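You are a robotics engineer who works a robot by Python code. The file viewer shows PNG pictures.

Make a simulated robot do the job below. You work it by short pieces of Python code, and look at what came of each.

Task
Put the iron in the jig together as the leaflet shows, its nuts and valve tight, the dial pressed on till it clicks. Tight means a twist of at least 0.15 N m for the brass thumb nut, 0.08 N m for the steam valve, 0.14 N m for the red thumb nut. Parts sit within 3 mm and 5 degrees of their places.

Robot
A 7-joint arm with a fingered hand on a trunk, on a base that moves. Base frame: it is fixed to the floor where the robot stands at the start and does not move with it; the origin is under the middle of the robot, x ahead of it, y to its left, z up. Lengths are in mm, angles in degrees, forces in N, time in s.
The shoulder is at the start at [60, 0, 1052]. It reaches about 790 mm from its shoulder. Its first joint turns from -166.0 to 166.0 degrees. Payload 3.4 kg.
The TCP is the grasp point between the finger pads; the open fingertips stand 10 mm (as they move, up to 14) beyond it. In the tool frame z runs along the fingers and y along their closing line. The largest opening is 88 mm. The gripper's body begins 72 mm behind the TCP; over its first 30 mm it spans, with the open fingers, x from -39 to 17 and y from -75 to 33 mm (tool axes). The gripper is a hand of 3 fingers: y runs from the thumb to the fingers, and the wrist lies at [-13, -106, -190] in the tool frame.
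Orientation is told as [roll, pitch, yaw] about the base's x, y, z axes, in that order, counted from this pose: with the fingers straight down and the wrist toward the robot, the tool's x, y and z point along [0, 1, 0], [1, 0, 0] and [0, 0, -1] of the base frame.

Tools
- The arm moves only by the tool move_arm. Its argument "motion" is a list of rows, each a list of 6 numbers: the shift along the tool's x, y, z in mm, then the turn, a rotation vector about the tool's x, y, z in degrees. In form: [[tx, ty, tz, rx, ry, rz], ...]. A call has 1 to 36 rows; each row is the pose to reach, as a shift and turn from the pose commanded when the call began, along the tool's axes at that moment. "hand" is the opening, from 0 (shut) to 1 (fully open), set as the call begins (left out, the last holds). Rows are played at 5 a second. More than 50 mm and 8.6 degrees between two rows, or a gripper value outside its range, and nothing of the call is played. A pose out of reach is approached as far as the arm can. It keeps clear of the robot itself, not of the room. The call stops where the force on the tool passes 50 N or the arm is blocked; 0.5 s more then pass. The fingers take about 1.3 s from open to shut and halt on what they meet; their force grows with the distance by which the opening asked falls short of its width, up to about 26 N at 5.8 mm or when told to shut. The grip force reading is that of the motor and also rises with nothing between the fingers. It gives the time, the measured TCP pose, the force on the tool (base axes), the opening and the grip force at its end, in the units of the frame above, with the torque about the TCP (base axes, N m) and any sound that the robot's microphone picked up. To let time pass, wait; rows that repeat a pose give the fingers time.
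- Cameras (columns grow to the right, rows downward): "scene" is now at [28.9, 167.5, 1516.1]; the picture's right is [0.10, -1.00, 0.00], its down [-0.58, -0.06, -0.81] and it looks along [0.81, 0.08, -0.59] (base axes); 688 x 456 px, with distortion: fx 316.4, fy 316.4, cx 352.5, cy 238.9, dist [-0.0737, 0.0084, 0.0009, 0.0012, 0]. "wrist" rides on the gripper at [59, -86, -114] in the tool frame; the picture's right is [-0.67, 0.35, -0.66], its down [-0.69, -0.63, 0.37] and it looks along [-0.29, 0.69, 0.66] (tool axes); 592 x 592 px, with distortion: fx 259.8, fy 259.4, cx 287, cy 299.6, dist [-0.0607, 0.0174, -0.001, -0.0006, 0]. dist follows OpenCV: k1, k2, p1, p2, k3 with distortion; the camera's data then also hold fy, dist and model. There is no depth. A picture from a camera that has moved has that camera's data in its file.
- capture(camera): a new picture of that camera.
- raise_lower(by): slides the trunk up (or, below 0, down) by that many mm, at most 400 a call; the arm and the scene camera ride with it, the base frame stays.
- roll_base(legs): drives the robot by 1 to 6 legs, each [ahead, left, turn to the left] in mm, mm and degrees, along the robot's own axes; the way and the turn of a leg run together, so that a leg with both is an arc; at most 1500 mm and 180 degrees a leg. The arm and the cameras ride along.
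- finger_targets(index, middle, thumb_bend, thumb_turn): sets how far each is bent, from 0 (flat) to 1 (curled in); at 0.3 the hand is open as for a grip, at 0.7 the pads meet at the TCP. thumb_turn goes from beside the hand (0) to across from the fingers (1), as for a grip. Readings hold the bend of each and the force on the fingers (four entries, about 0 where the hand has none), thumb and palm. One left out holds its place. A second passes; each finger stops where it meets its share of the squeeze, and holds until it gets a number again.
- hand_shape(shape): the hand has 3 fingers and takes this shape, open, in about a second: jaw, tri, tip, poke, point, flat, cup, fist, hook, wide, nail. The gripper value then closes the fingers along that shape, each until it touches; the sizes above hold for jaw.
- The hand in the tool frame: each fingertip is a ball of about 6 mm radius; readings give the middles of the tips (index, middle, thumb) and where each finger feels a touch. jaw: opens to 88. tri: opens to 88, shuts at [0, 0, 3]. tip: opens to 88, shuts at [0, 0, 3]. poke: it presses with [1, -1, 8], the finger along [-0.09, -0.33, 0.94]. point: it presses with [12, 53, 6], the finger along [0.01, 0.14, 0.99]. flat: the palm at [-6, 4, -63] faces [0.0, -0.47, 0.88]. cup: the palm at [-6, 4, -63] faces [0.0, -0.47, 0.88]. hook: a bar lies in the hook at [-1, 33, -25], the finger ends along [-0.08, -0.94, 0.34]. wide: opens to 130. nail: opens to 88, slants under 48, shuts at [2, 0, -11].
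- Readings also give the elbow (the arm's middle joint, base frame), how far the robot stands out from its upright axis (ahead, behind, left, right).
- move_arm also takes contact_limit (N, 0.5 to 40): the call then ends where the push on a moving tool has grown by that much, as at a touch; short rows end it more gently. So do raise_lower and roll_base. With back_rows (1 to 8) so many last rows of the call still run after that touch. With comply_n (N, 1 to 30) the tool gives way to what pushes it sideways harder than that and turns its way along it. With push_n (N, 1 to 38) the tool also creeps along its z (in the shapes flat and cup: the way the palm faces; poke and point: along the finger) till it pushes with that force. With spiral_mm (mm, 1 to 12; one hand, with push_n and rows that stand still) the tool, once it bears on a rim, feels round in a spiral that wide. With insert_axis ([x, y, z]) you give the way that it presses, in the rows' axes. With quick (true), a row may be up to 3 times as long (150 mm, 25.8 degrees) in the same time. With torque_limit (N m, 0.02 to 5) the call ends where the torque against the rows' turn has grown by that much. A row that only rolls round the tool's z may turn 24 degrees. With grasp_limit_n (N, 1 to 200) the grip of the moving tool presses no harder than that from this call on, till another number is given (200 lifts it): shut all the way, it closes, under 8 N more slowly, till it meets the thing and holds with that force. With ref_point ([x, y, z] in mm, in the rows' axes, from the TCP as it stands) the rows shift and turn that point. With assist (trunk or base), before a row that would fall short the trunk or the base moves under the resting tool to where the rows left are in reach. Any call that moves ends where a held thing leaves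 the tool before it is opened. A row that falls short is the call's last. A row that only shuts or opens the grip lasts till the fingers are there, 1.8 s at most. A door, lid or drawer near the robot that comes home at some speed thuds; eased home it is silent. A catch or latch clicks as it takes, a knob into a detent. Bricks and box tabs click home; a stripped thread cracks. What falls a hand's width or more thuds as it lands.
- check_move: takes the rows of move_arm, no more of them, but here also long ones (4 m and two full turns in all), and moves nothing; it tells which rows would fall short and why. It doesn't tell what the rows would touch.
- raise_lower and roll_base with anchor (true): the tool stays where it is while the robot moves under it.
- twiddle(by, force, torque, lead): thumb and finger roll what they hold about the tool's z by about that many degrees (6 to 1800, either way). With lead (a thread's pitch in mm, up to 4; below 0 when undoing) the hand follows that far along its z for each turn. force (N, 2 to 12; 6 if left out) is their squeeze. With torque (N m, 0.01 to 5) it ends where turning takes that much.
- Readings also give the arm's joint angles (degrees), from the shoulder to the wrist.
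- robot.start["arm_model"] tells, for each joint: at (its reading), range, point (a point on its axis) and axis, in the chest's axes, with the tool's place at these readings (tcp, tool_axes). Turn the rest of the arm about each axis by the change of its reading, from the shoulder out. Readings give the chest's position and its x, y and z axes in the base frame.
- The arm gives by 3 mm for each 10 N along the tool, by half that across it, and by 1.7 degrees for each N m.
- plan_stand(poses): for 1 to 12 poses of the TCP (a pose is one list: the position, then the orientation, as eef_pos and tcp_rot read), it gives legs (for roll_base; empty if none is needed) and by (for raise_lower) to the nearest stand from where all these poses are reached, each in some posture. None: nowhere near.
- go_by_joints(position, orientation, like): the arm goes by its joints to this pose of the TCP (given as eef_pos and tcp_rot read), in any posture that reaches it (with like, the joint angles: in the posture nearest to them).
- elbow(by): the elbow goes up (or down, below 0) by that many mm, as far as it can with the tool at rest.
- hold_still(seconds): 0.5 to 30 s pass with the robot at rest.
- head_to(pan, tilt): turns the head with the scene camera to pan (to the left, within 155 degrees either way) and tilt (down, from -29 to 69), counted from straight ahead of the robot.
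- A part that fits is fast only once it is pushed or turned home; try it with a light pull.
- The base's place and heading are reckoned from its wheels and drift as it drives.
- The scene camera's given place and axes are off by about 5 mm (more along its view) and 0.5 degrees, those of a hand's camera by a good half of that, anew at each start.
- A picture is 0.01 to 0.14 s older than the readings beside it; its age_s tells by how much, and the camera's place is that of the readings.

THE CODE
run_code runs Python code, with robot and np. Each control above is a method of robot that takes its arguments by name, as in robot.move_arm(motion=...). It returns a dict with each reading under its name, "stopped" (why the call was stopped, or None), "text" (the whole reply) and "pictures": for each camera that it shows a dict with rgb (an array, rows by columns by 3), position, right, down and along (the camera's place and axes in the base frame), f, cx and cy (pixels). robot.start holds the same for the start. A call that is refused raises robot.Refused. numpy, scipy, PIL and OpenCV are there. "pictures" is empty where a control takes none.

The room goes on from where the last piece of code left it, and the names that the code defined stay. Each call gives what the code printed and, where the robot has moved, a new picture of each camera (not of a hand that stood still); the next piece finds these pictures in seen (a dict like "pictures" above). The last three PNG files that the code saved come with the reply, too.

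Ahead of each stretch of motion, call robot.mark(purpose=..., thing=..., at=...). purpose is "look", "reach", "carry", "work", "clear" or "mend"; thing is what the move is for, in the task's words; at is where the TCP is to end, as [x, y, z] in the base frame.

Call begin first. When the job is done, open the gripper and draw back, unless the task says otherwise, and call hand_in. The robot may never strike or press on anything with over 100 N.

Request:
begin()

```text
The code runs in /workdir/runs/start0.
time: 0.0
eef_pos: [386.9, -112.2, 1062.0]
tcp_rot: [0.0, 0.0, 0.0]
contact_force: [-0.6, 0.9, -0.5]
ft_torque: [-0.01, -0.01, 0.02]
opening: 87.7
grasp_force: 0.0
shape: jaw
bend: [0.3, 0.3, 0.3, 0.97]
finger forces: [0.0, 0.1, 0.0, 0.0, 0.1, 0.1]
fingertips: [[5.4, 48.7, 1.6], [-9.1, 49.4, 3.0], [0.7, -50.2, 1.4]]
joint angles: [17.2, -19.4, -10.4, 125.9, 19.8, 41.6, -39.2]
elbow: [4.1, 10.4, 1309.4]
trunk travel left (down, up): [-525.0, 65.0]
robot x, y, heading: [-3.7, -1.9, -0.1]
stands out: [450.0, 245.0, 242.0, 237.0]
chest position: [-0.1, 0.7, 1050.6]
chest axes: [[1.0, 0.0, 0.0007], [0.0, 1.0, -0.0004], [-0.0007, 0.0004, 1.0]]
head pan, tilt: [5.7, 36.0]
at 0 s; pictures: scene, wrist
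```

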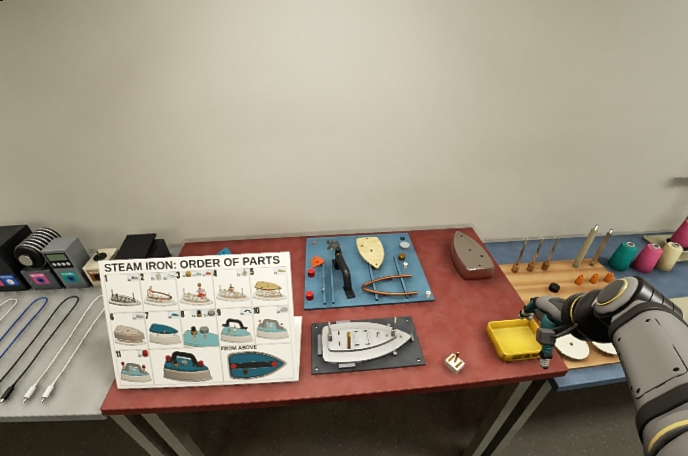

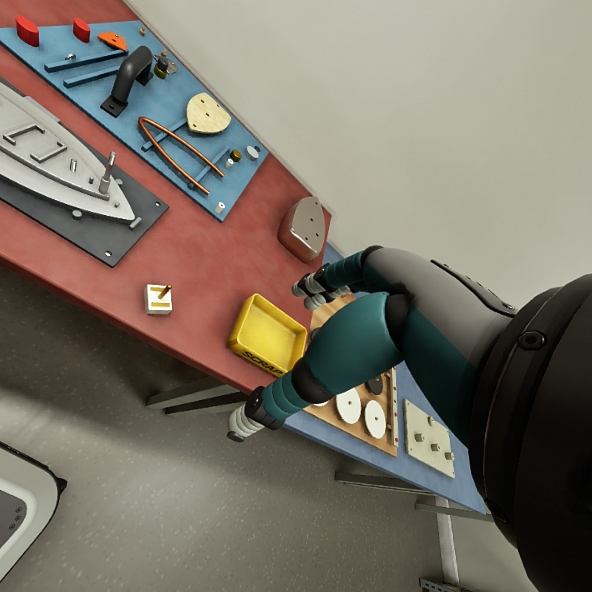

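```python
from PIL import Image
import cv2, os
print(robot.start.keys())
print({k:v for k,v in robot.start.items() if k not in ('pictures','text')})
for c,p in robot.start['pictures'].items():
    print(c,{k:v for k,v in p.items() if k!='rgb'})
def crop(rgb,box,s,name):
    im=Image.fromarray(rgb).crop(box)
    im=im.resize((im.width*s,im.height*s),Image.LANCZOS); im.save(name)
sc=robot.start['pictures']['scene']['rgb']
crop(sc,(90,240,310,400),6,'a.png')
crop(sc,(290,220,560,390),5,'b.png')
crop(robot.start['pictures']['wrist']['rgb'],(0,0,340,330),4,'c.png')
print(os.listdir('.'))
```

```text
dict_keys(['stopped', 'text', 'time', 'eef_pos', 'tcp_rot', 'contact_force', 'ft_torque', 'opening', 'grasp_force', 'shape', 'bend', 'finger forces', 'fingertips', 'joint angles', 'elbow', 'trunk travel left (down, up)', 'robot x, y, heading', 'stands out', 'chest position', 'chest axes', 'head pan, tilt', 'pictures', 'arm_model'])
{'stopped': None, 'time': 0.0, 'eef_pos': [386.9, -112.2, 1062.0], 'tcp_rot': [0.0, 0.0, 0.0], 'contact_force': [-0.6, 0.9, -0.5], 'ft_torque': [-0.01, -0.01, 0.02], 'opening': 87.7, 'grasp_force': 0.0, 'shape': 'jaw', 'bend': [0.3, 0.3, 0.3, 0.97], 'finger forces': [0.0, 0.1, 0.0, 0.0, 0.1, 0.1], 'fingertips': [[5.4, 48.7, 1.6], [-9.1, 49.4, 3.0], [0.7, -50.2, 1.4]], 'joint angles': [17.2, -19.4, -10.4, 125.9, 19.8, 41.6, -39.2], 'elbow': [4.1, 10.4, 1309.4], 'trunk travel left (down, up)': [-525.0, 65.0], 'robot x, y, heading': [-3.7, -1.9, -0.1], 'stands out': [450.0, 245.0, 242.0, 237.0], 'chest position': [-0.1, 0.7, 1050.6], 'chest axes': [[1.0, 0.0, 0.0007], [0.0, 1.0, -0.0004], [-0.0007, 0.0004, 1.0]], 'head pan, tilt': [5.7, 36.0], 'arm_model': {'at': [17.19, -19.41, -10.39, 125.86, 19.79, 41.59, -39.17], 'range': [[-164.0, 164.0], [-84.0, 118.0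], [-147.0, 147.0], [2.0, 147.0], [-164.0, 164.0], [-115.0, 115.0], [-172.0, 172.0]], 'point': [[60.6, -0.4, -153.2], [60.7, -0.4, 0.3], [36.0, 7.2, 74.0], [6.8, 9.7, 257.1], [100.3, -38.2, 261.2], [282.1, -126.8, 200.3], [324.2, -126.8, 144.4]], 'axis': [[-0.0007, 0.0004, -1.0], [0.2956, 0.9553, 0.0002], [-0.3168, 0.0979, 0.9434], [0.4534, 0.8893, 0.06], [0.8608, -0.4194, -0.2883], [0.5049, 0.7751, 0.38], [0.6013, 0.0001, -0.799]], 'slides': [False, False, False, False, False, False, False], 'tcp': [387.9, -114.1, 10.4], 'tool_axes': [[0.0002, 1.0, 0.0002], [1.0, -0.0002, -0.0006], [-0.0006, 0.0002, -1.0]]}}
scene {'position': array([  28.9,  167.5, 1516.1]), 'right': array([ 9.870e-02, -9.951e-01,  5.000e-04]), 'down': array([-0.5843, -0.0583, -0.8094]), 'along': array([ 0.8055,  0.0796, -0.5872]), 'f': 316.4, 'cx': 352.5, 'cy': 238.9, 'fy': 316.4, 'dist': array([-0.0737,  0.0084,  0.0009,  0.0012,  0.    ]), 'model': 'radial', 'age_s': 0.056}
wrist {'position': array([ 300.7,  -53.8, 1176.3]), 'right': array([ 0.3484, -0.6695,  0.656 ]), 'down': array([-0.6294, -0.6858, -0.3656]), 'along': array([ 0.6946, -0.2855, -0.6603]), 'f': 259.8, 'cx': 287.0, 'cy': 299.6, 'fy': 259.4, 'dist': array([-0.0607,  0.0174, -0.001 , -0.0006,  0.    ]), 'model': 'radial', 'age_s': 0.029}
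['now.json', '.link', '.new', 'a.png', '.mark', 'c.png', '.shown', 'printed.txt', 'pics', 'b.png']
at 0 s; pictures: a.png, b.png, c.png
```

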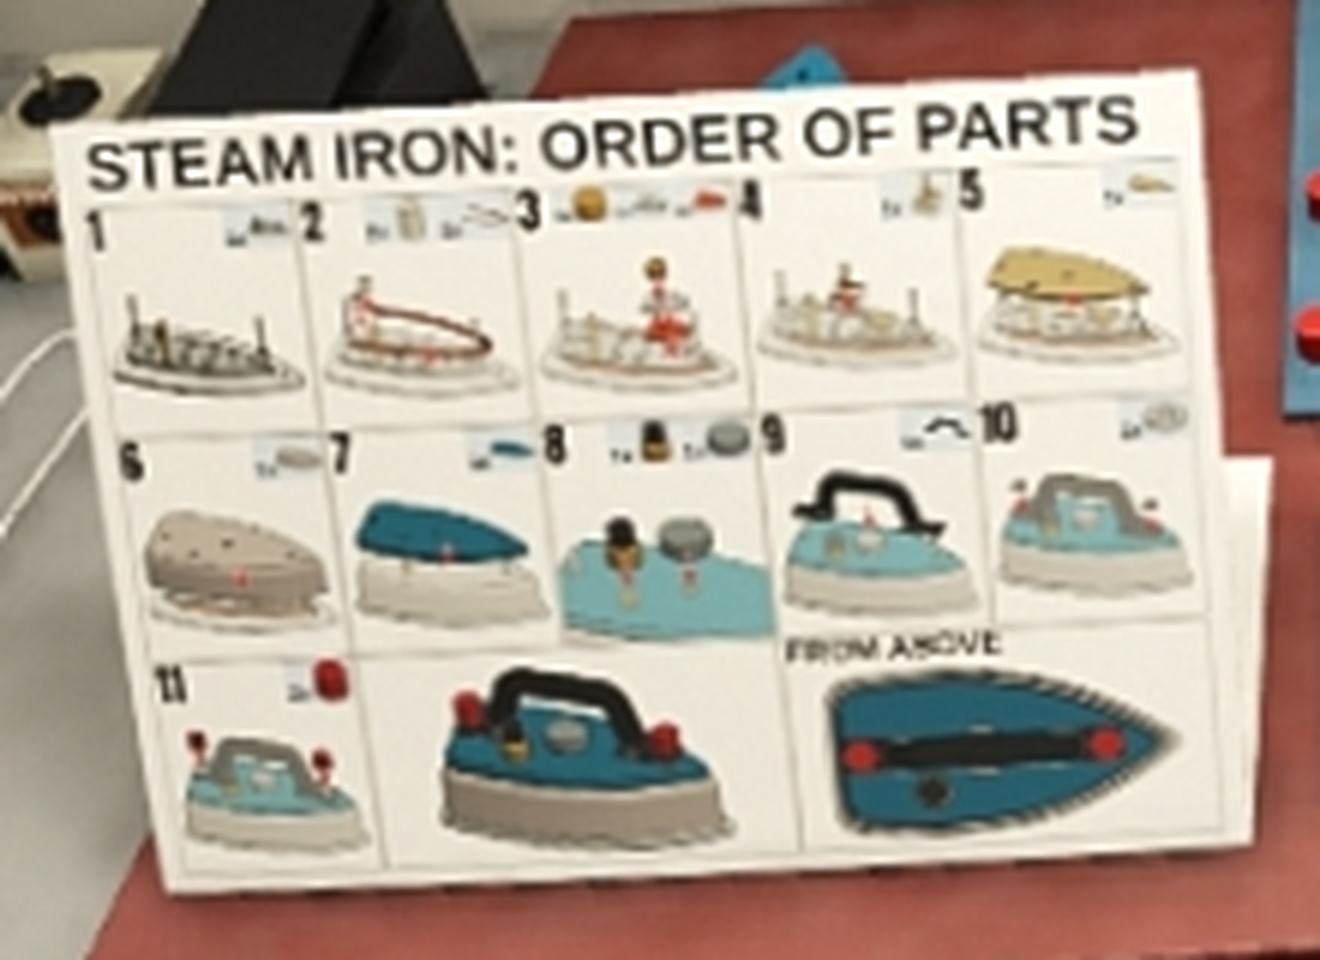

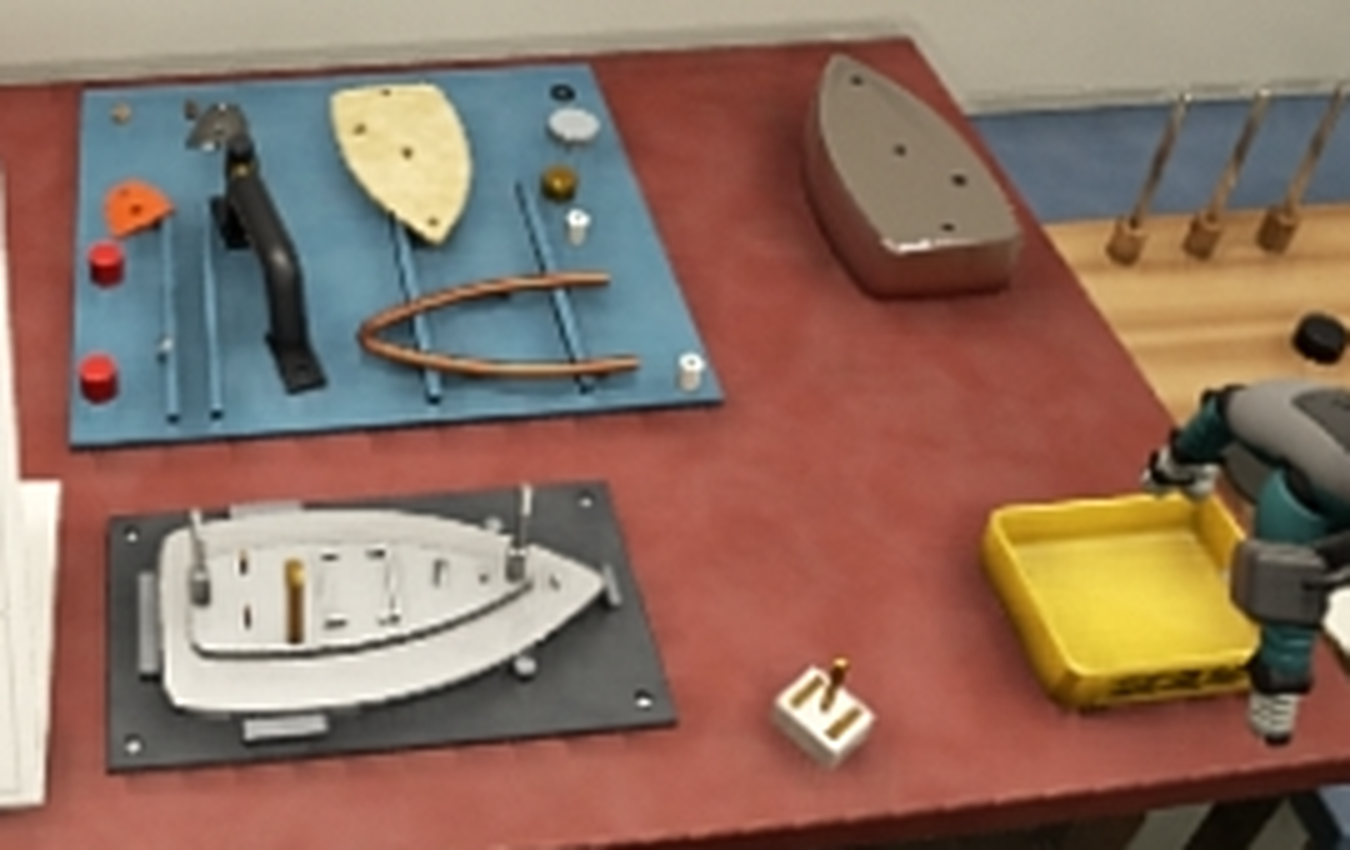

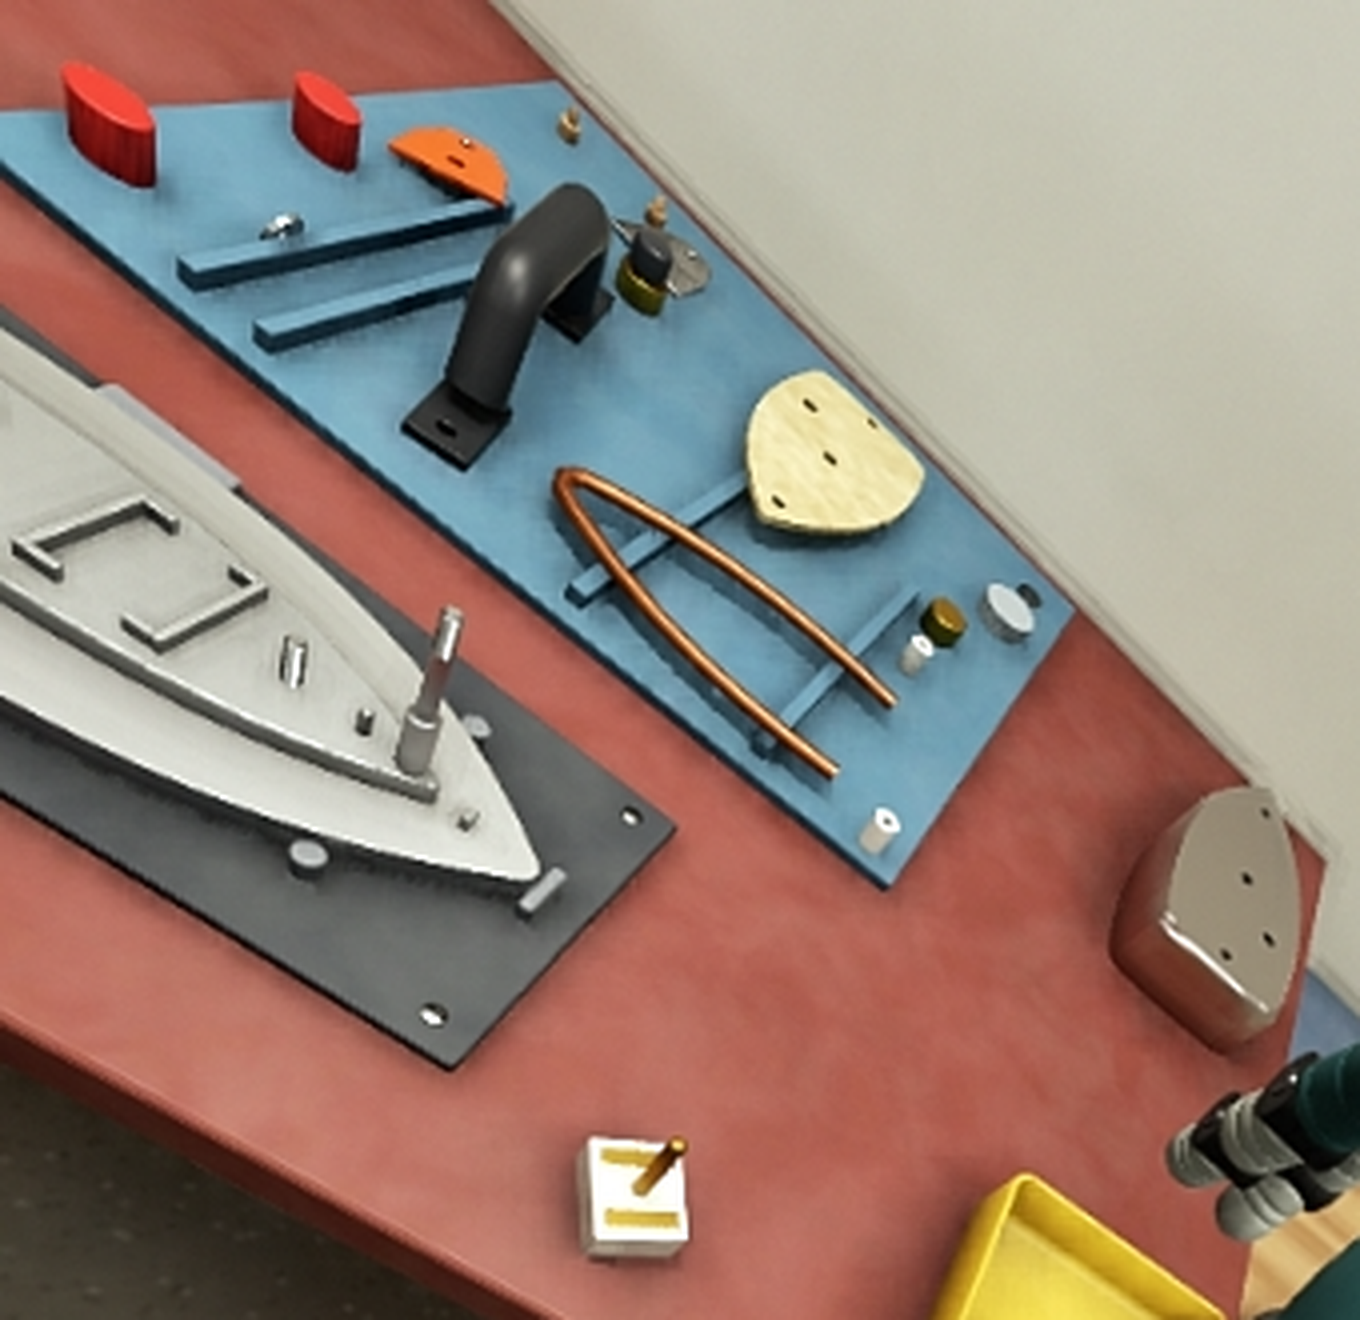

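```python
from scipy.spatial.transform import Rotation as Rot
from scipy.optimize import least_squares
np.set_printoptions(precision=2,suppress=True,linewidth=160)
def K(p): return np.array([[p['f'],0,p['cx']],[0,p.get('fy',p['f']),p['cy']],[0,0,1.]])
def Rc(p):
    M=np.stack([p['right'],p['down'],p['along']],1).astype(float)
    u,s,v=np.linalg.svd(M); return u@v
def ray(p,uv):
    n=cv2.undistortPointsIter(np.array([[uv]],float),K(p),np.array(p['dist'],float),None,None,(3,50,1e-9))[0,0]
    d=Rc(p)@np.array([n[0],n[1],1.]); return np.array(p['position'],float),d/np.linalg.norm(d)
def onz(p,uv,z):
    o,d=ray(p,uv); return o+d*(z-o[2])/d[2]
def proj(p,X):
    X=np.atleast_2d(np.array(X,float)); Xc=(X-p['position'])@Rc(p)
    uv,_=cv2.projectPoints(Xc,np.zeros(3),np.zeros(3),K(p),np.array(p['dist'],float)); return uv[:,0,:]
def tri(obs):
    A=np.zeros((3,3));b=np.zeros(3);rs=[ray(p,uv) for p,uv in obs]
    for o,d in rs:
        M=np.eye(3)-np.outer(d,d);A+=M;b+=M@o
    X=np.linalg.solve(A,b)
    return X,[round(float(np.linalg.norm(np.cross(X-o,d))),2) for o,d in rs]
S0=robot.start['pictures']['scene'];W0=robot.start['pictures']['wrist']
def s0(x,y): return (290+(x+.5)/5-.5,220+(y+.5)/5-.5)
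def w0(x,y): return ((x+.5)/4-.5,(y+.5)/4-.5)
for n,a,b in [('jig hole fr',(643,700),(433,1015)),('jig hole br',(586,499),(630,816)),('mat fr',(722,402),(888,886)),('mat br',(590,64),(1076,607)),('mat bl',(83,90),(558,82)),('front stud top',(527,487),(450,612)),('therm top',(840,662),(678,1143)),('table corner',(910,38),(1327,860)),('shell h',(899,150),(1246,878)),('mica h',(406,152),(829,458)),('red1',(98,365),(108,95)),('red2',(105,252),(326,97)),('sleeve',(691,362),(886,820)),('dial',(573,123),(1008,609))]:
    print(n,*tri([(S0,s0(*a)),(W0,w0(*b))]))
print(os.listdir('pics'))
```

```text
jig hole fr [488.67  50.63 825.33] [1.12, 1.12]
jig hole br [610.69  74.85 826.79] [1.75, 1.75]
mat fr [693.65  -8.13 825.29] [0.87, 0.87]
mat br [1027.41   57.77  831.25] [2.48, 2.48]
mat bl [959.06 433.51 828.37] [2.71, 2.71]
front stud top [539.47 115.09 916.27] [1.87, 1.87]
therm top [484.25 -34.47 874.55] [0.83, 0.83]
table corner [1111.84 -202.22  817.81] [1.76, 1.76]
shell h [ 901.28 -142.39  862.51] [1.99, 1.99]
mica h [896.26 190.39 838.04] [2.4, 2.4]
red1 [662.11 357.05 849.39] [2.53, 2.53]
red2 [759.58 373.45 848.94] [3.0, 3.0]
sleeve [703.18  12.49 845.75] [1.85, 1.85]
dial [941.73  74.15 837.42] [3.03, 3.03]
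['001_scene.png', '000_scene.png', '000_wrist.json', '000_scene.json', '001_wrist.json', '001_wrist.png', '000_wrist.png', '001_scene.json']
at 0 s; pictures: none, as the robot has not moved
```

```python
import time
def cap(cam,n=1):
    acc=[]
    for i in range(n):
        r=robot.capture(camera=cam); p=r['pictures'][cam]; acc.append(p['rgb'].astype(float))
    p=dict(p); p['rgb']=np.clip(np.mean(acc,0)+.5,0,255).astype(np.uint8); return p,r
t=time.time();S1,r=cap('scene',6);print(time.time()-t, r.keys(), r.get('time'))
crop(S1['rgb'],(95,255,305,395),7,'a.png')
for n,uv,z in [('tbl fl',(101,409),820),('tbl fr',(567,370),820),('tbl br',(472,228),820),('tbl bl',(185,243),820),('leaf bl',(118,388),822),('leaf br',(298,381),822),('blue',(225,248),830),('jig fl',(311.5,373.5),826),('jig fr',(425.4,364.4),826),('jig br',(411.4,316.4),826),('jig bl',(311.6,323.5),826)]:
    print(n,onz(S1,uv,z))
for z in (100,200,300): print(onz(W0,(62,485),z),onz(W0,(0,443),z),onz(W0,(0,580),z))
print(onz(W0,(147,403),0),onz(W0,(337,476),0))
```

```text
5.815101146697998 dict_keys(['stopped', 'text', 'taken', 'pictures']) None
tbl fl [282.23 760.09 820.  ]
tbl fr [ 491.18 -315.77  820.  ]
tbl br [1104.68 -203.41  820.  ]
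tbl bl [895.51 886.87 820.  ]
leaf bl [333.63 751.77 822.  ]
leaf br [407.15 332.6  822.  ]
blue [869.3  711.57 830.  ]
jig fl [427.2 304.2 826. ]
jig fr [477.71  34.27 826.  ]
jig br [625.55  61.3  826.  ]
jig bl [573.66 333.35 826.  ]
[ 231.8  -188.85  100.  ] [248.34   7.36 100.  ] [  54.97 -224.65  100.  ]
[ 238.2 -176.3  200. ] [253.21   1.68 200.  ] [  77.8  -208.77  200.  ]
[ 244.6  -163.75  300.  ] [258.07  -4.01 300.  ] [ 100.63 -192.9   300.  ]
[ 546.09 -250.82    0.  ] [  783.46 -1398.76     0.  ]
at 0 s; pictures: a.png
```

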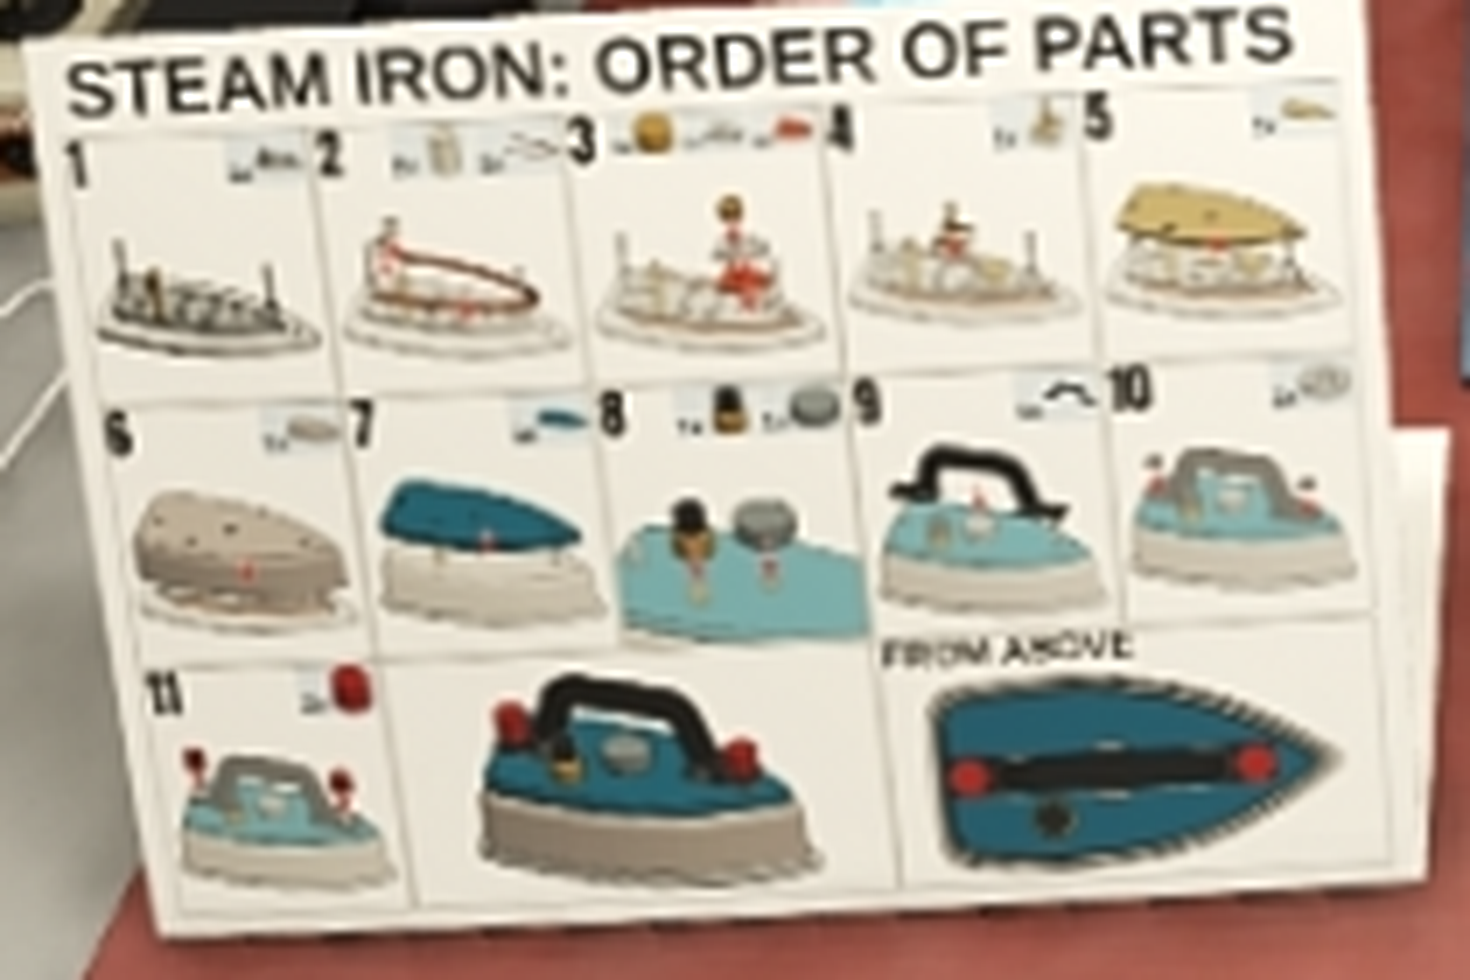

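```python
R0=np.array([[0,1,0],[1,0,0],[0,0,-1.]])
def Rof(rpy): return Rot.from_euler('xyz',rpy,degrees=True).as_matrix()@R0
def rpyof(R): return Rot.from_matrix(R@R0.T).as_euler('xyz',degrees=True)
def Ry_(y): return Rof([0,0,y])
def Rz(a): return Rot.from_euler('z',a,degrees=True).as_matrix()
ST={'r':robot.start}; LOG=[]
def upd(r,show=True):
    ST['r']=r; LOG.append({k:v for k,v in r.items() if k!='pictures'})
    if show:
        print('t',r['time'],'pos',r['eef_pos'],'rot',r['tcp_rot'],'F',r['contact_force'],'T',r['ft_torque'],'open',r['opening'],'gf',r['grasp_force'],'stop',r['stopped'])
        ex={k:v for k,v in r.items() if k not in robot.start and k!='pictures'}
        if ex: print('   ',ex)
    return r
def pose(): r=ST['r']; return np.array(r['eef_pos'],float),Rof(r['tcp_rot'])
def rel(P,R,P0=None,R0_=None):
    if P0 is None: P0,R0_=pose()
    return list(map(float,np.r_[R0_.T@(np.array(P,float)-P0),Rot.from_matrix(R0_.T@R).as_rotvec(degrees=True)]))
AM=robot.start['arm_model']
AT=np.array(AM['at']);PT=np.array(AM['point']);AX=np.array(AM['axis']);AX/=np.linalg.norm(AX,axis=1)[:,None];RG=np.array(AM['range'])
def fk(q,all=False):
    R=np.eye(3);t=np.zeros(3);pts=[]
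    for i in range(7):
        pts.append(R@PT[i]+t)
        Ri=Rot.from_rotvec(AX[i]*np.radians(q[i]-AT[i])).as_matrix()
        t=t+R@(PT[i]-Ri@PT[i]);R=R@Ri
    P=R@np.array(AM['tcp'])+t;RR=R@np.array(AM['tool_axes']).T
    return (P,RR,np.array(pts)) if all else (P,RR)
def ik(P,R,q0,w=0.02):
    def f(q):
        p,r=fk(q); return np.r_[p-P,Rot.from_matrix(r@R.T).as_rotvec()*200,(q-q0)*w]
    s=least_squares(f,np.clip(q0,RG[:,0]+1,RG[:,1]-1),bounds=(RG[:,0],RG[:,1]))
    return s.x,np.linalg.norm(s.fun[:6])
def chk(P,R):
    r=robot.check_move(motion=[rel(P,R)]); return r['text']
for x,y,z,yaw in [(300,0,830,0),(250,0,830,0),(300,0,980,0),(700,0,830,0),(730,0,830,0),(300,0,850,90),(300,0,850,-90),(600,0,830,90),(600,0,830,-90),(350,0,850,179),(350,0,850,-179)]:
    q,e=ik(np.array([x,y,z-1050.6]),Ry_(yaw),AT)
    print((x,y,z,yaw),q,round(e,1)); print('   ',chk([x,y,z],Ry_(yaw)))
```

```text
(300, 0, 830, 0) [-27.04   9.71 -33.62 147.    78.23   9.98 -82.49] 69.4
    would fall short: row 1 (row 1: joint 4 at its end (1 is at the shoulder); short by 168.0 mm and 0.0 degrees; the last pose is in reach with the trunk moved by -300.0 mm; with assist the robot looks for a place from which the rows are in reach)
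fingertips at the last pose, as now bent (base frame): [[349.0, 4.0, 828.0], [350.0, -10.0, 827.0], [250.0, -1.0, 829.0]]
(250, 0, 830, 0) [-46.8   13.92 -58.7  147.    64.42  22.45 -71.72] 103.2
    would fall short: row 1 (row 1: joint 4 at its end (1 is at the shoulder); short by 197.0 mm and 0.0 degrees; the last pose is in reach with the trunk moved by -250.0 mm; with assist the robot looks for a place from which the rows are in reach)
fingertips at the last pose, as now bent (base frame): [[299.0, 4.0, 828.0], [300.0, -10.0, 827.0], [200.0, -1.0, 829.0]]
(300, 0, 980, 0) [ 17.6  -35.43   9.81 147.    15.89  39.76 -18.35] 37.2
    would fall short: row 1 (row 1: joint 4 at its end (1 is at the shoulder); short by 66.0 mm and 0.0 degrees; the last pose is in reach with the trunk moved by -150.0 mm; with assist the robot looks for a place from which the rows are in reach)
fingertips at the last pose, as now bent (base frame): [[349.0, 4.0, 978.0], [350.0, -10.0, 977.0], [250.0, -1.0, 979.0]]
(700, 0, 830, 0) [ -4.93  62.62 -12.09  57.33  21.93  24.59 -14.15] 0.0
    every row is in reach
fingertips at the last pose, as now bent (base frame): [[749.0, 3.0, 828.0], [750.0, -11.0, 827.0], [650.0, -2.0, 829.0]]
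(730, 0, 830, 0) [ -3.13  73.95 -13.11  36.12  18.72  33.99  -8.46] 0.1
    every row is in reach
fingertips at the last pose, as now bent (base frame): [[779.0, 3.0, 828.0], [780.0, -11.0, 827.0], [680.0, -2.0, 829.0]]
(300, 0, 850, 90) [  27.78   13.51    5.18  137.85   42.21   53.17 -145.83] 0.0
    every row is in reach
fingertips at the last pose, as now bent (base frame): [[295.0, 48.0, 848.0], [309.0, 49.0, 847.0], [300.0, -51.0, 849.0]]
(300, 0, 850, -90) [ 73.22 -76.05  94.49 143.05  49.64  58.18  69.15] 0.0
    would fall short: row 1 (row 1: the arm would meet the robot's body; short by 161.0 mm and 57.0 degrees; another posture of the arm reaches the last pose; with assist the robot looks for a place from which the rows are in reach)
fingertips at the last pose, as now bent (base frame): [[305.0, -50.0, 848.0], [291.0, -51.0, 847.0], [300.0, 49.0, 849.0]]
(600, 0, 830, 90) [  14.97   73.01   11.91   37.72   25.42   78.34 -107.86] 0.1
    every row is in reach
fingertips at the last pose, as now bent (base frame): [[595.0, 47.0, 828.0], [609.0, 48.0, 827.0], [600.0, -52.0, 829.0]]
(600, 0, 830, -90) [139.84 -84.   107.18  55.35  37.45  73.83  86.1 ] 0.1
    every row is in reach
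fingertips at the last pose, as now bent (base frame): [[605.0, -51.0, 828.0], [591.0, -52.0, 827.0], [600.0, 48.0, 829.0]]
(350, 0, 850, 179) [  16.78   33.94   21.5   107.32   -8.24   78.1  -169.29] 0.0
    every row is in reach
fingertips at the last pose, as now bent (base frame): [[301.0, -6.0, 848.0], [300.0, 8.0, 847.0], [400.0, -2.0, 849.0]]
(350, 0, 850, -179) [-37.27  40.13 -41.8  107.4   21.43  81.22 162.03] 0.0
    every row is in reach
fingertips at the last pose, as now bent (base frame): [[301.0, -7.0, 848.0], [300.0, 7.0, 847.0], [400.0, -1.0, 849.0]]
at 0 s; pictures: scene, wrist
```

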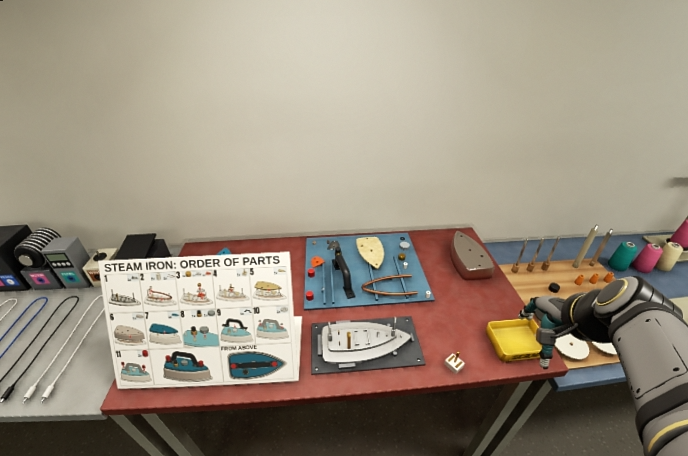

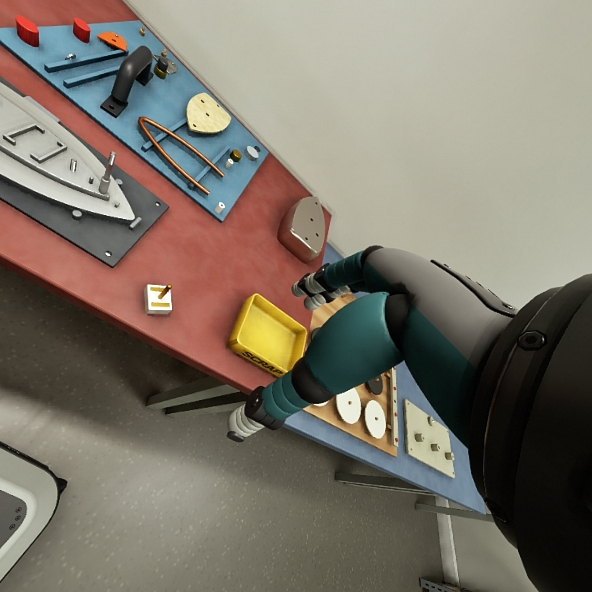

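```python
robot.mark(purpose="look",thing="jig and room before the table",at=[387,-112,1062])
r=upd(robot.head_to(pan=-12,tilt=62))
S2,_=cap('scene',4)
crop(S2['rgb'],(0,0,688,456),2,'a.png')
print({k:v for k,v in S2.items() if k!='rgb'})
```

```text
t 1.3 pos [387.3, -112.7, 1062.0] rot [-0.1, -0.1, 0.0] F [0.0, 1.3, -0.5] T [0.02, 0.02, 0.0] open 87.7 gf 0.0 stop None
{'position': array([   3.5,  145. , 1479.9]), 'right': array([-0.21, -0.98,  0.  ]), 'down': array([-0.86,  0.18, -0.47]), 'along': array([ 0.46, -0.1 , -0.88]), 'f': 316.4, 'cx': 352.5, 'cy': 238.9, 'fy': 316.4, 'dist': array([-0.07,  0.01,  0.  ,  0.  ,  0.  ]), 'model': 'radial', 'age_s': 0.055}
at 1 s; pictures: scene, wrist, a.png
```

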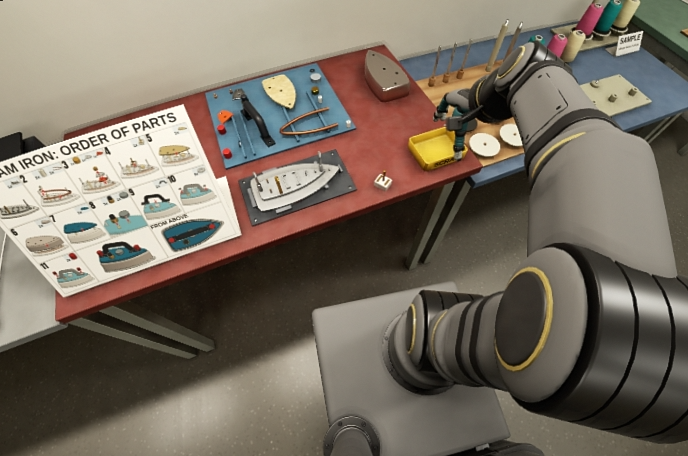

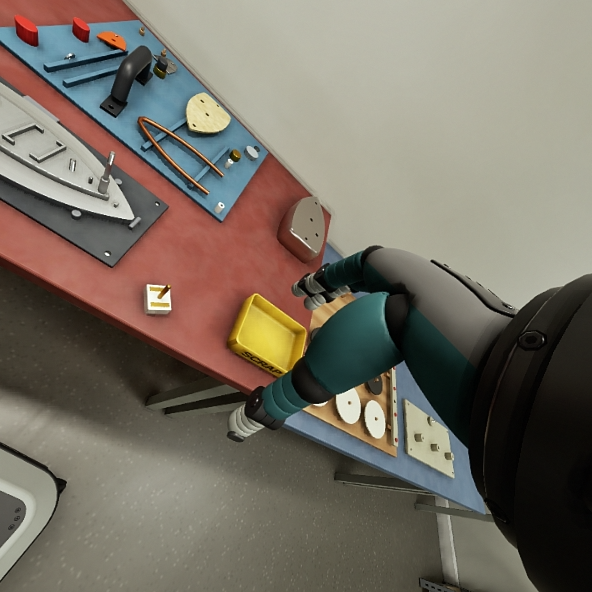

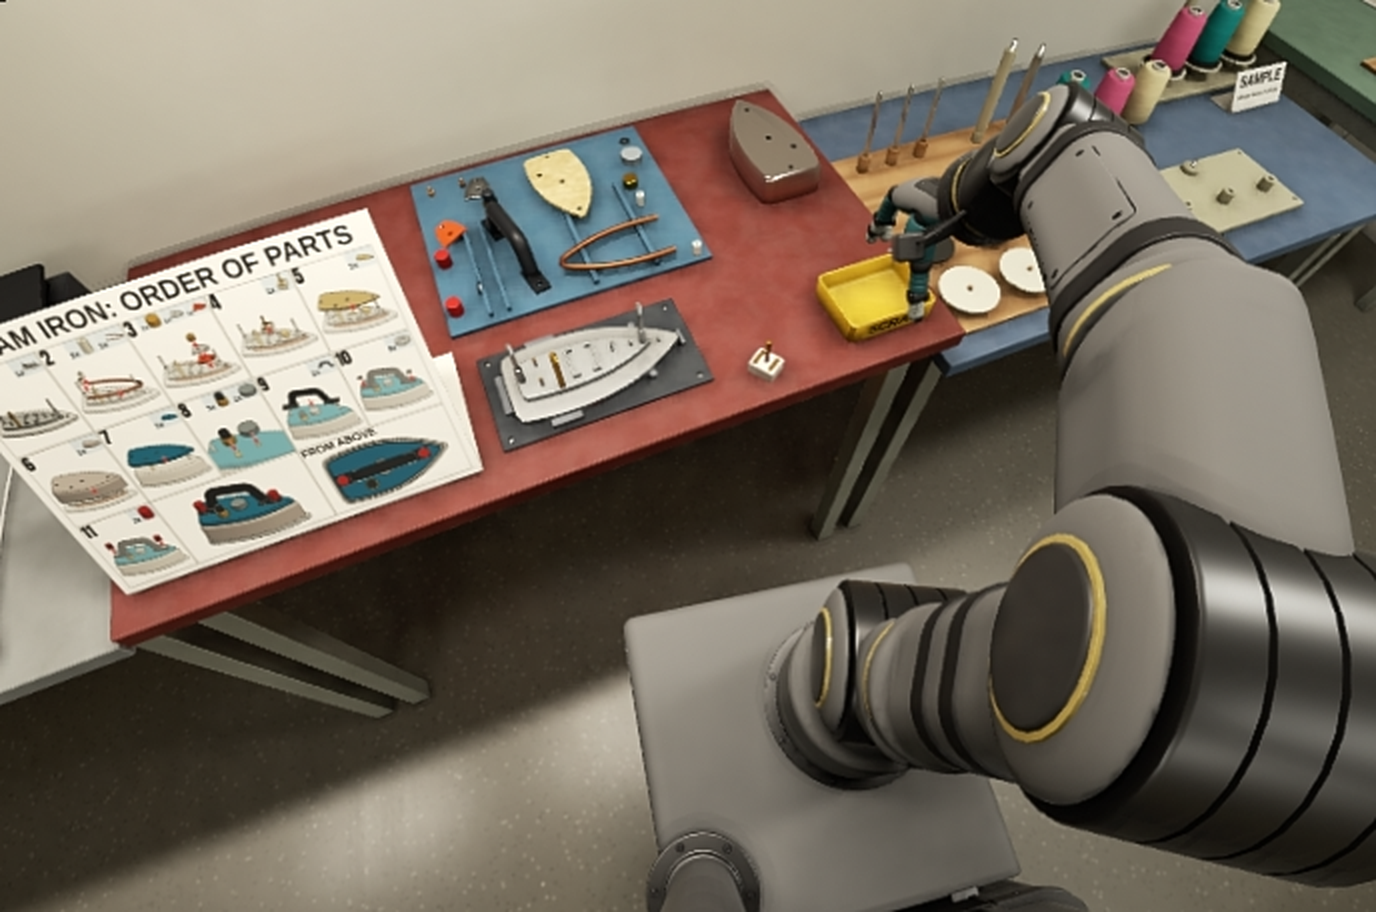

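```python
def c2(x,y,s=2,o=(0,0)): return (o[0]+(x+.5)/s-.5,o[1]+(y+.5)/s-.5)
for z in (860,897): print('plate',[onz(S2,c2(*uv),z) for uv in [(625,620),(910,563),(1020,873)]])
# leaflet
obs=[(S1,c2(22,40,7,(95,255)),0,1),(S1,c2(160,940,7,(95,255)),0,0),(S1,(289.5,251.5),1,1),(S1,(298.3,380.5),1,0),(S2,c2(367,208),1,1),(S2,c2(127,595),0,0),(S2,c2(482,471),1,0)]
def LP(p,a,b):
    x,y,yaw,tilt,w,h=p
    ex=Rz(yaw)@np.array([0,-1,0]);ey=Rz(yaw)@np.array([np.cos(np.radians(tilt)),0,np.sin(np.radians(tilt))])
    return np.array([x,y,823])+a*w*ex+b*h*ey
def f(p): return np.concatenate([proj(P,LP(p,a,b))[0]-uv for P,uv,a,b in obs if not(a==1 and b==0)])
s=least_squares(f,[333,750,10,45,400,300]);print(s.x,s.fun);LF=s.x
print([LP(LF,a,b) for a in (0,.5,1) for b in (0,.5,1)])
Pw,Rw=np.array(robot.start['eef_pos']),Rof(robot.start['tcp_rot'])
CT=Rw.T@(W0['position']-Pw);CR=Rw.T@Rc(W0);print(CT,CR)
def vcam(P,R):
    d={k:v for k,v in W0.items() if k!='rgb'};M=R@CR
    d.update(position=np.array(P)+R@CT,right=M[:,0],down=M[:,1],along=M[:,2]);return d
```

```text
plate [array([186.08, 188.26, 860.  ]), array([ 183.93, -111.27,  860.  ]), array([-106.89, -108.64,  860.  ])]
plate [array([175.18, 185.68, 897.  ]), array([173.16, -95.98, 897.  ]), array([-100.3,  -93.5,  897. ])]
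[332.55 750.48  10.34  60.71 426.94 305.37] [-0.05 -0.06  0.57 -0.58  0.43 -0.58 -0.22  0.62 -0.21  0.86]
[array([332.55, 750.48, 823.  ]), array([406.03, 763.89, 956.17]), array([ 479.5 ,  777.29, 1089.34]), array([370.87, 540.48, 823.  ]), array([444.34, 553.89, 956.17]), array([ 517.82,  567.29, 1089.34]), array([409.19, 330.48, 823.  ]), array([482.66, 343.88, 956.17]), array([ 556.14,  357.29, 1089.34])]
[  58.4  -86.2 -114.3] [[-0.67 -0.69 -0.29]
 [ 0.35 -0.63  0.69]
 [-0.66  0.37  0.66]]
at 1 s; pictures: none, as the robot has not moved
```

```python
from PIL import ImageDraw
from scipy.ndimage import distance_transform_edt,map_coordinates
m=Image.new('L',(592,592),0);d=ImageDraw.Draw(m)
d.polygon([(222,420),(300,355),(288,285),(370,243),(440,255),(520,305),(592,268),(592,592),(540,592),(470,480),(400,365),(270,432),(232,448)],fill=255)
HM=np.array(m)>0
free=~HM;free[:3]=0;free[-3:]=0;free[:,:3]=0;free[:,-3:]=0
SD=distance_transform_edt(free)-distance_transform_edt(~free)
g=np.array([LP(LF,a,b) for a in np.linspace(.03,.97,9) for b in np.linspace(.03,.86,6)])
ex=Rz(LF[2])@np.array([0,-1,0]);ey=(LP(LF,0,1)-LP(LF,0,0))/LF[5];nrm=np.cross(ex,ey)
def cost(x,pr=False):
    P=x[:3];R=Rof(x[3:]);c=vcam(P,R);uv=proj(c,g)
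    out=np.maximum(0,np.abs(uv-296)-292).sum(1)
    sd=map_coordinates(SD,np.clip(uv[:,::-1].T,0,591),order=1)-out
    J=np.stack([proj(c,g+ex)-uv,proj(c,g+ey)-uv],2);sv=np.linalg.svd(J,compute_uv=False)[:,1]
    tips=P+np.array([[0,60,8],[0,-55,8],[0,60,-60]])@R.T
    cl=((tips-LP(LF,0,0))@nrm).min()
    if pr: print('res',sv.min(),sv.mean(),'clear',cl,'sd',sd.min())
    return -sv.min()-sv.mean()+0.002*np.maximum(0,-sd).sum()+0.05*max(0,60-cl)+0.002*np.abs(x[3:5]).sum()
from scipy.optimize import minimize
for x0 in ([290,480,960,0,0,30],[290,480,960,0,-20,10],[290,400,960,0,0,0],[250,450,960,30,0,0]):
    s=minimize(cost,x0,method='Powell');print(s.x,s.fun);cost(s.x,True)
    q,e=ik(s.x[:3]-[0,0,1050.6],Rof(s.x[3:]),AT);print(q,e)
```

```text
[344.56 419.38 957.87   1.53 -12.82  27.39] -1.375479033412798
res 0.9301174473980908 0.962245389089137 clear 60.00000012806716 sd -57.396145976278184
[-37.11  20.17  30.53 111.4   94.76 -34.67 -76.29] 0.044704717727229865
[ 393.16  487.92 1059.14  -22.     -8.88   43.49] -1.6890364396965962
res 0.8883484481107732 0.9980351849545471 clear 60.00875555727367 sd -28.9970909657914
[ 73.92 -69.77  84.06  68.69  59.7   53.72 -11.93] 0.02824252385956549
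[-594.45  449.58  959.75    0.      0.     -0.  ] -0.5221781279018314
res 0.24273523281643417 0.2794429817481302 clear 854.0012275876461 sd -7.554490366601385e-11
[ 21.84 -83.24  80.99  13.82  76.97  83.38 137.02] 212.31563700613103
[330.56 434.21 940.93  31.42 -13.07   1.98] -1.3887530582610508
res 0.899692853231602 0.9705445697257382 clear 59.999999992106076 sd -47.76729092666738
[-44.35  21.8   24.75 119.89  67.58 -38.68 -13.03] 0.025824421315605365
at 1 s; pictures: none, as the robot has not moved
```

```python
g=np.array([LP(LF,a,b) for a in np.linspace(.22,.95,8) for b in np.linspace(.33,.85,5)])
for x0 in ([393,488,1059,-22,-9,43],[345,419,958,0,-12,27],[380,480,1000,0,-20,30],[380,480,950,0,0,30]):
    s=minimize(cost,x0,method='Nelder-Mead',options=dict(maxiter=3000,initial_simplex=np.array([x0]+[np.array(x0)+np.eye(6)[i]*15 for i in range(6)])));print(s.x,s.fun);cost(s.x,True)
    print(vcam(s.x[:3],Rof(s.x[3:]))['position'],chk(s.x[:3],Rof(s.x[3:])))
    print(proj(vcam(s.x[:3],Rof(s.x[3:])),[LP(LF,a,b) for a,b in [(0,0),(1,0),(1,.9),(0,.9),(.8,.15)]]).round(0).tolist())
```

```text
[ 418.46  558.23 1121.57  -39.66   -0.     56.56] -1.9673942721694173
res 0.9759536029858352 1.0707678918180212 clear 59.99999904530452 sd 3.6153551263851114e-09
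[ 272.56  551.28 1172.28] would fall short: row 1 (row 1: the arm is stretched; short by 47.0 mm and 5.0 degrees; no clear posture reaches the last pose from here; it does with the base 71.0 mm ahead and 71.0 to the left; it does with the tool turned by [19.0, -13.0, 19.0] degrees about the base axes; with assist the robot looks for a place from which the rows are in reach)
fingertips at the last pose, as now bent (base frame): [[443.0, 599.0, 1118.0], [454.0, 594.0, 1126.0], [392.0, 515.0, 1122.0]]
[[-20.0, 36.0], [-209.0, 579.0], [208.0, 554.0], [290.0, 133.0], [-57.0, 444.0]]
[357.44 343.68 960.02  20.98 -13.18   7.98] -1.9355919499859657
res 0.9858590846546004 1.020935747188804 clear 60.00000000007406 sd -1.441005590515642
[ 243.61  341.46 1064.63] every row is in reach
fingertips at the last pose, as now bent (base frame): [[404.0, 355.0, 972.0], [408.0, 343.0, 967.0], [309.0, 337.0, 949.0]]
[[-144.0, 197.0], [252.0, 407.0], [387.0, 172.0], [-36.0, -98.0], [199.0, 330.0]]
[ 401.33  471.13 1032.29  -15.66  -37.44   36.02] -1.6309982638250813
res 0.7738788161443464 1.0553513445297977 clear 59.99993973004333 sd -20.480055041086118
[ 248.4   467.6  1054.76] every row is in reach
fingertips at the last pose, as now bent (base frame): [[432.0, 498.0, 1061.0], [439.0, 486.0, 1064.0], [370.0, 447.0, 1002.0]]
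[[-650.0, -11.0], [75.0, 776.0], [374.0, 420.0], [166.0, 74.0], [100.0, 544.0]]
[ 409.77  352.74 1050.02    7.88  -15.52   21.08] -1.8405866444002543
res 0.9654383461902973 0.9835860907499283 clear 60.000004406579016 sd -16.108140719801384
[ 286.84  350.55 1143.76] every row is in reach
fingertips at the last pose, as now bent (base frame): [[452.0, 374.0, 1063.0], [459.0, 362.0, 1060.0], [365.0, 335.0, 1037.0]]
[[-174.0, 172.0], [156.0, 476.0], [346.0, 288.0], [43.0, -17.0], [126.0, 388.0]]
at 1 s; pictures: scene, wrist
```

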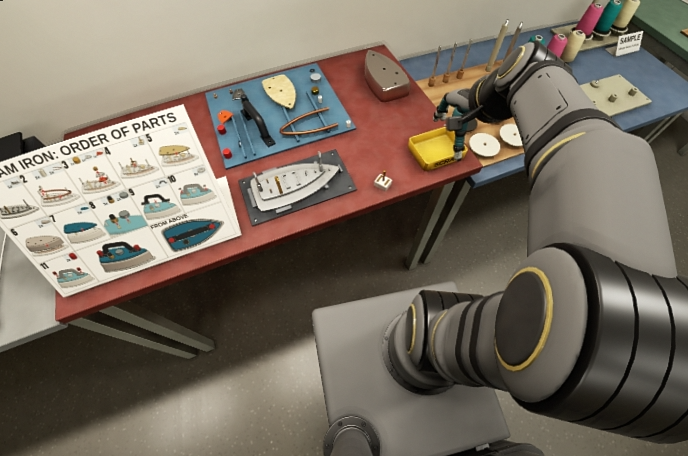

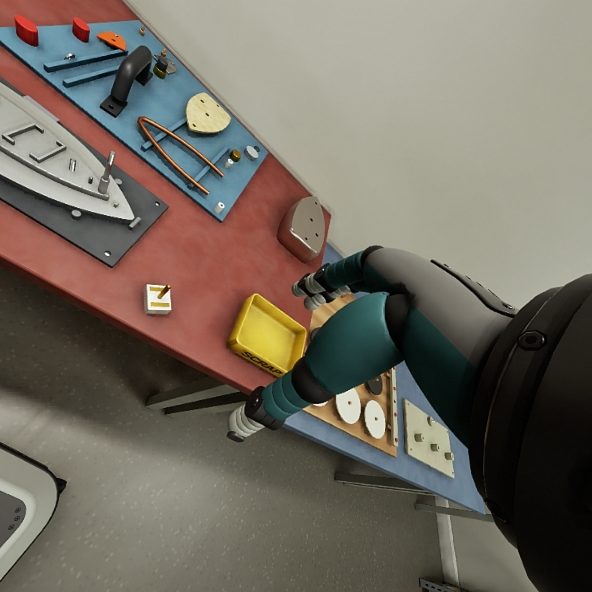

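```python
pan={2:(.31,.75),3:(.5,.75),4:(.69,.75),5:(.88,.75),7:(.31,.45),8:(.5,.45),9:(.69,.45),10:(.88,.45),11:(.12,.17),12:(.4,.17),13:(.78,.15),22:(.35,.83),33:(.5,.83),44:(.74,.83)}
for x in ([385,430,1010,0,-12,22],[400,440,1020,0,-15,28],[375,450,990,0,-18,28],[395,470,1020,-8,-18,32],[365,430,980,0,-15,25]):
    P=np.array(x[:3]);R=Rof(x[3:]);c=vcam(P,R);cost(np.array(x),True)
    G=np.array([LP(LF,*v) for v in pan.values()]);uv=proj(c,G);J=np.stack([proj(c,G+ex)-uv,proj(c,G+ey)-uv],2);sv=np.linalg.svd(J,compute_uv=False)[:,1]
    sd=map_coordinates(SD,np.clip(uv[:,::-1].T,0,591),order=1)
    print(x,[(k,int(u[0]),int(u[1]),round(s_,2),int(d_)) for k,u,s_,d_ in zip(pan,uv,sv.tolist(),sd)])
```

```text
res 0.9153618352648879 1.0505338517005598 clear 47.36644799760927 sd -48.88306350820986
[385, 430, 1010, 0, -12, 22] [(2, 202, 104, 1.12, 102), (3, 259, 177, 1.09, 108), (4, 312, 248, 1.06, 21), (5, 362, 315, 0.98, -61), (7, 123, 168, 1.1, 121), (8, 180, 239, 1.08, 116), (9, 236, 308, 1.04, 54), (10, 289, 372, 0.97, -6), (11, -11, 153, 1.11, -3), (12, 80, 261, 1.05, 78), (13, 188, 395, 0.95, 40), (22, 236, 103, 1.11, 101), (33, 280, 161, 1.09, 113), (44, 346, 250, 1.03, 4)]
res 0.9970183692420694 1.0516289797724432 clear 41.02931054797904 sd -55.88945852350531
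[400, 440, 1020, 0, -15, 28] [(2, 206, 137, 1.02, 135), (3, 256, 206, 1.06, 84), (4, 307, 277, 1.07, -2), (5, 358, 347, 1.04, -35), (7, 125, 193, 1.05, 123), (8, 175, 263, 1.08, 114), (9, 227, 335, 1.09, 61), (10, 279, 405, 1.05, -19), (11, 0, 177, 1.07, -2), (12, 74, 281, 1.06, 72), (13, 172, 426, 1.05, 50), (22, 237, 137, 1.02, 135), (33, 277, 191, 1.05, 87), (44, 342, 280, 1.05, -21)]
res 0.9109769614254483 1.001453488236611 clear 48.17879917721582 sd -56.22956488523765
[375, 450, 990, 0, -18, 28] [(2, 242, 138, 0.95, 136), (3, 291, 203, 0.99, 70), (4, 341, 270, 1.0, -11), (5, 390, 336, 0.97, -30), (7, 164, 190, 1.01, 155), (8, 214, 258, 1.05, 78), (9, 266, 327, 1.06, 28), (10, 317, 395, 1.03, -11), (11, 39, 174, 1.02, 37), (12, 112, 275, 1.06, 110), (13, 211, 419, 1.07, 10), (22, 272, 138, 0.94, 136), (33, 311, 189, 0.96, 74), (44, 374, 272, 0.97, -29)]
res 0.9107407342302308 1.0434587337440768 clear 43.47849297376022 sd -59.37628211238713
[395, 470, 1020, -8, -18, 32] [(2, 234, 161, 1.01, 134), (3, 277, 236, 1.04, 48), (4, 319, 311, 1.03, -27), (5, 360, 384, 0.97, -1), (7, 144, 205, 1.09, 142), (8, 188, 284, 1.11, 99), (9, 233, 362, 1.1, 36), (10, 278, 437, 1.04, 8), (11, 7, 169, 1.13, 5), (12, 76, 289, 1.15, 74), (13, 164, 452, 1.11, 64), (22, 266, 166, 0.99, 115), (33, 299, 224, 1.01, 48), (44, 351, 318, 0.99, -57)]
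res 0.9058966241781223 1.006718315363324 clear 52.29665782107782 sd -51.51671101402337
[365, 430, 980, 0, -15, 25] [(2, 241, 103, 1.01, 101), (3, 292, 171, 1.01, 99), (4, 342, 238, 1.0, 16), (5, 390, 303, 0.95, -56), (7, 163, 159, 1.05, 157), (8, 216, 227, 1.05, 92), (9, 268, 295, 1.04, 20), (10, 318, 360, 0.99, -20), (11, 37, 144, 1.07, 35), (12, 116, 245, 1.06, 114), (13, 217, 383, 1.01, 30), (22, 272, 103, 0.99, 101), (33, 312, 156, 0.99, 102), (44, 374, 241, 0.97, 2)]
at 1 s; pictures: none, as the robot has not moved
```

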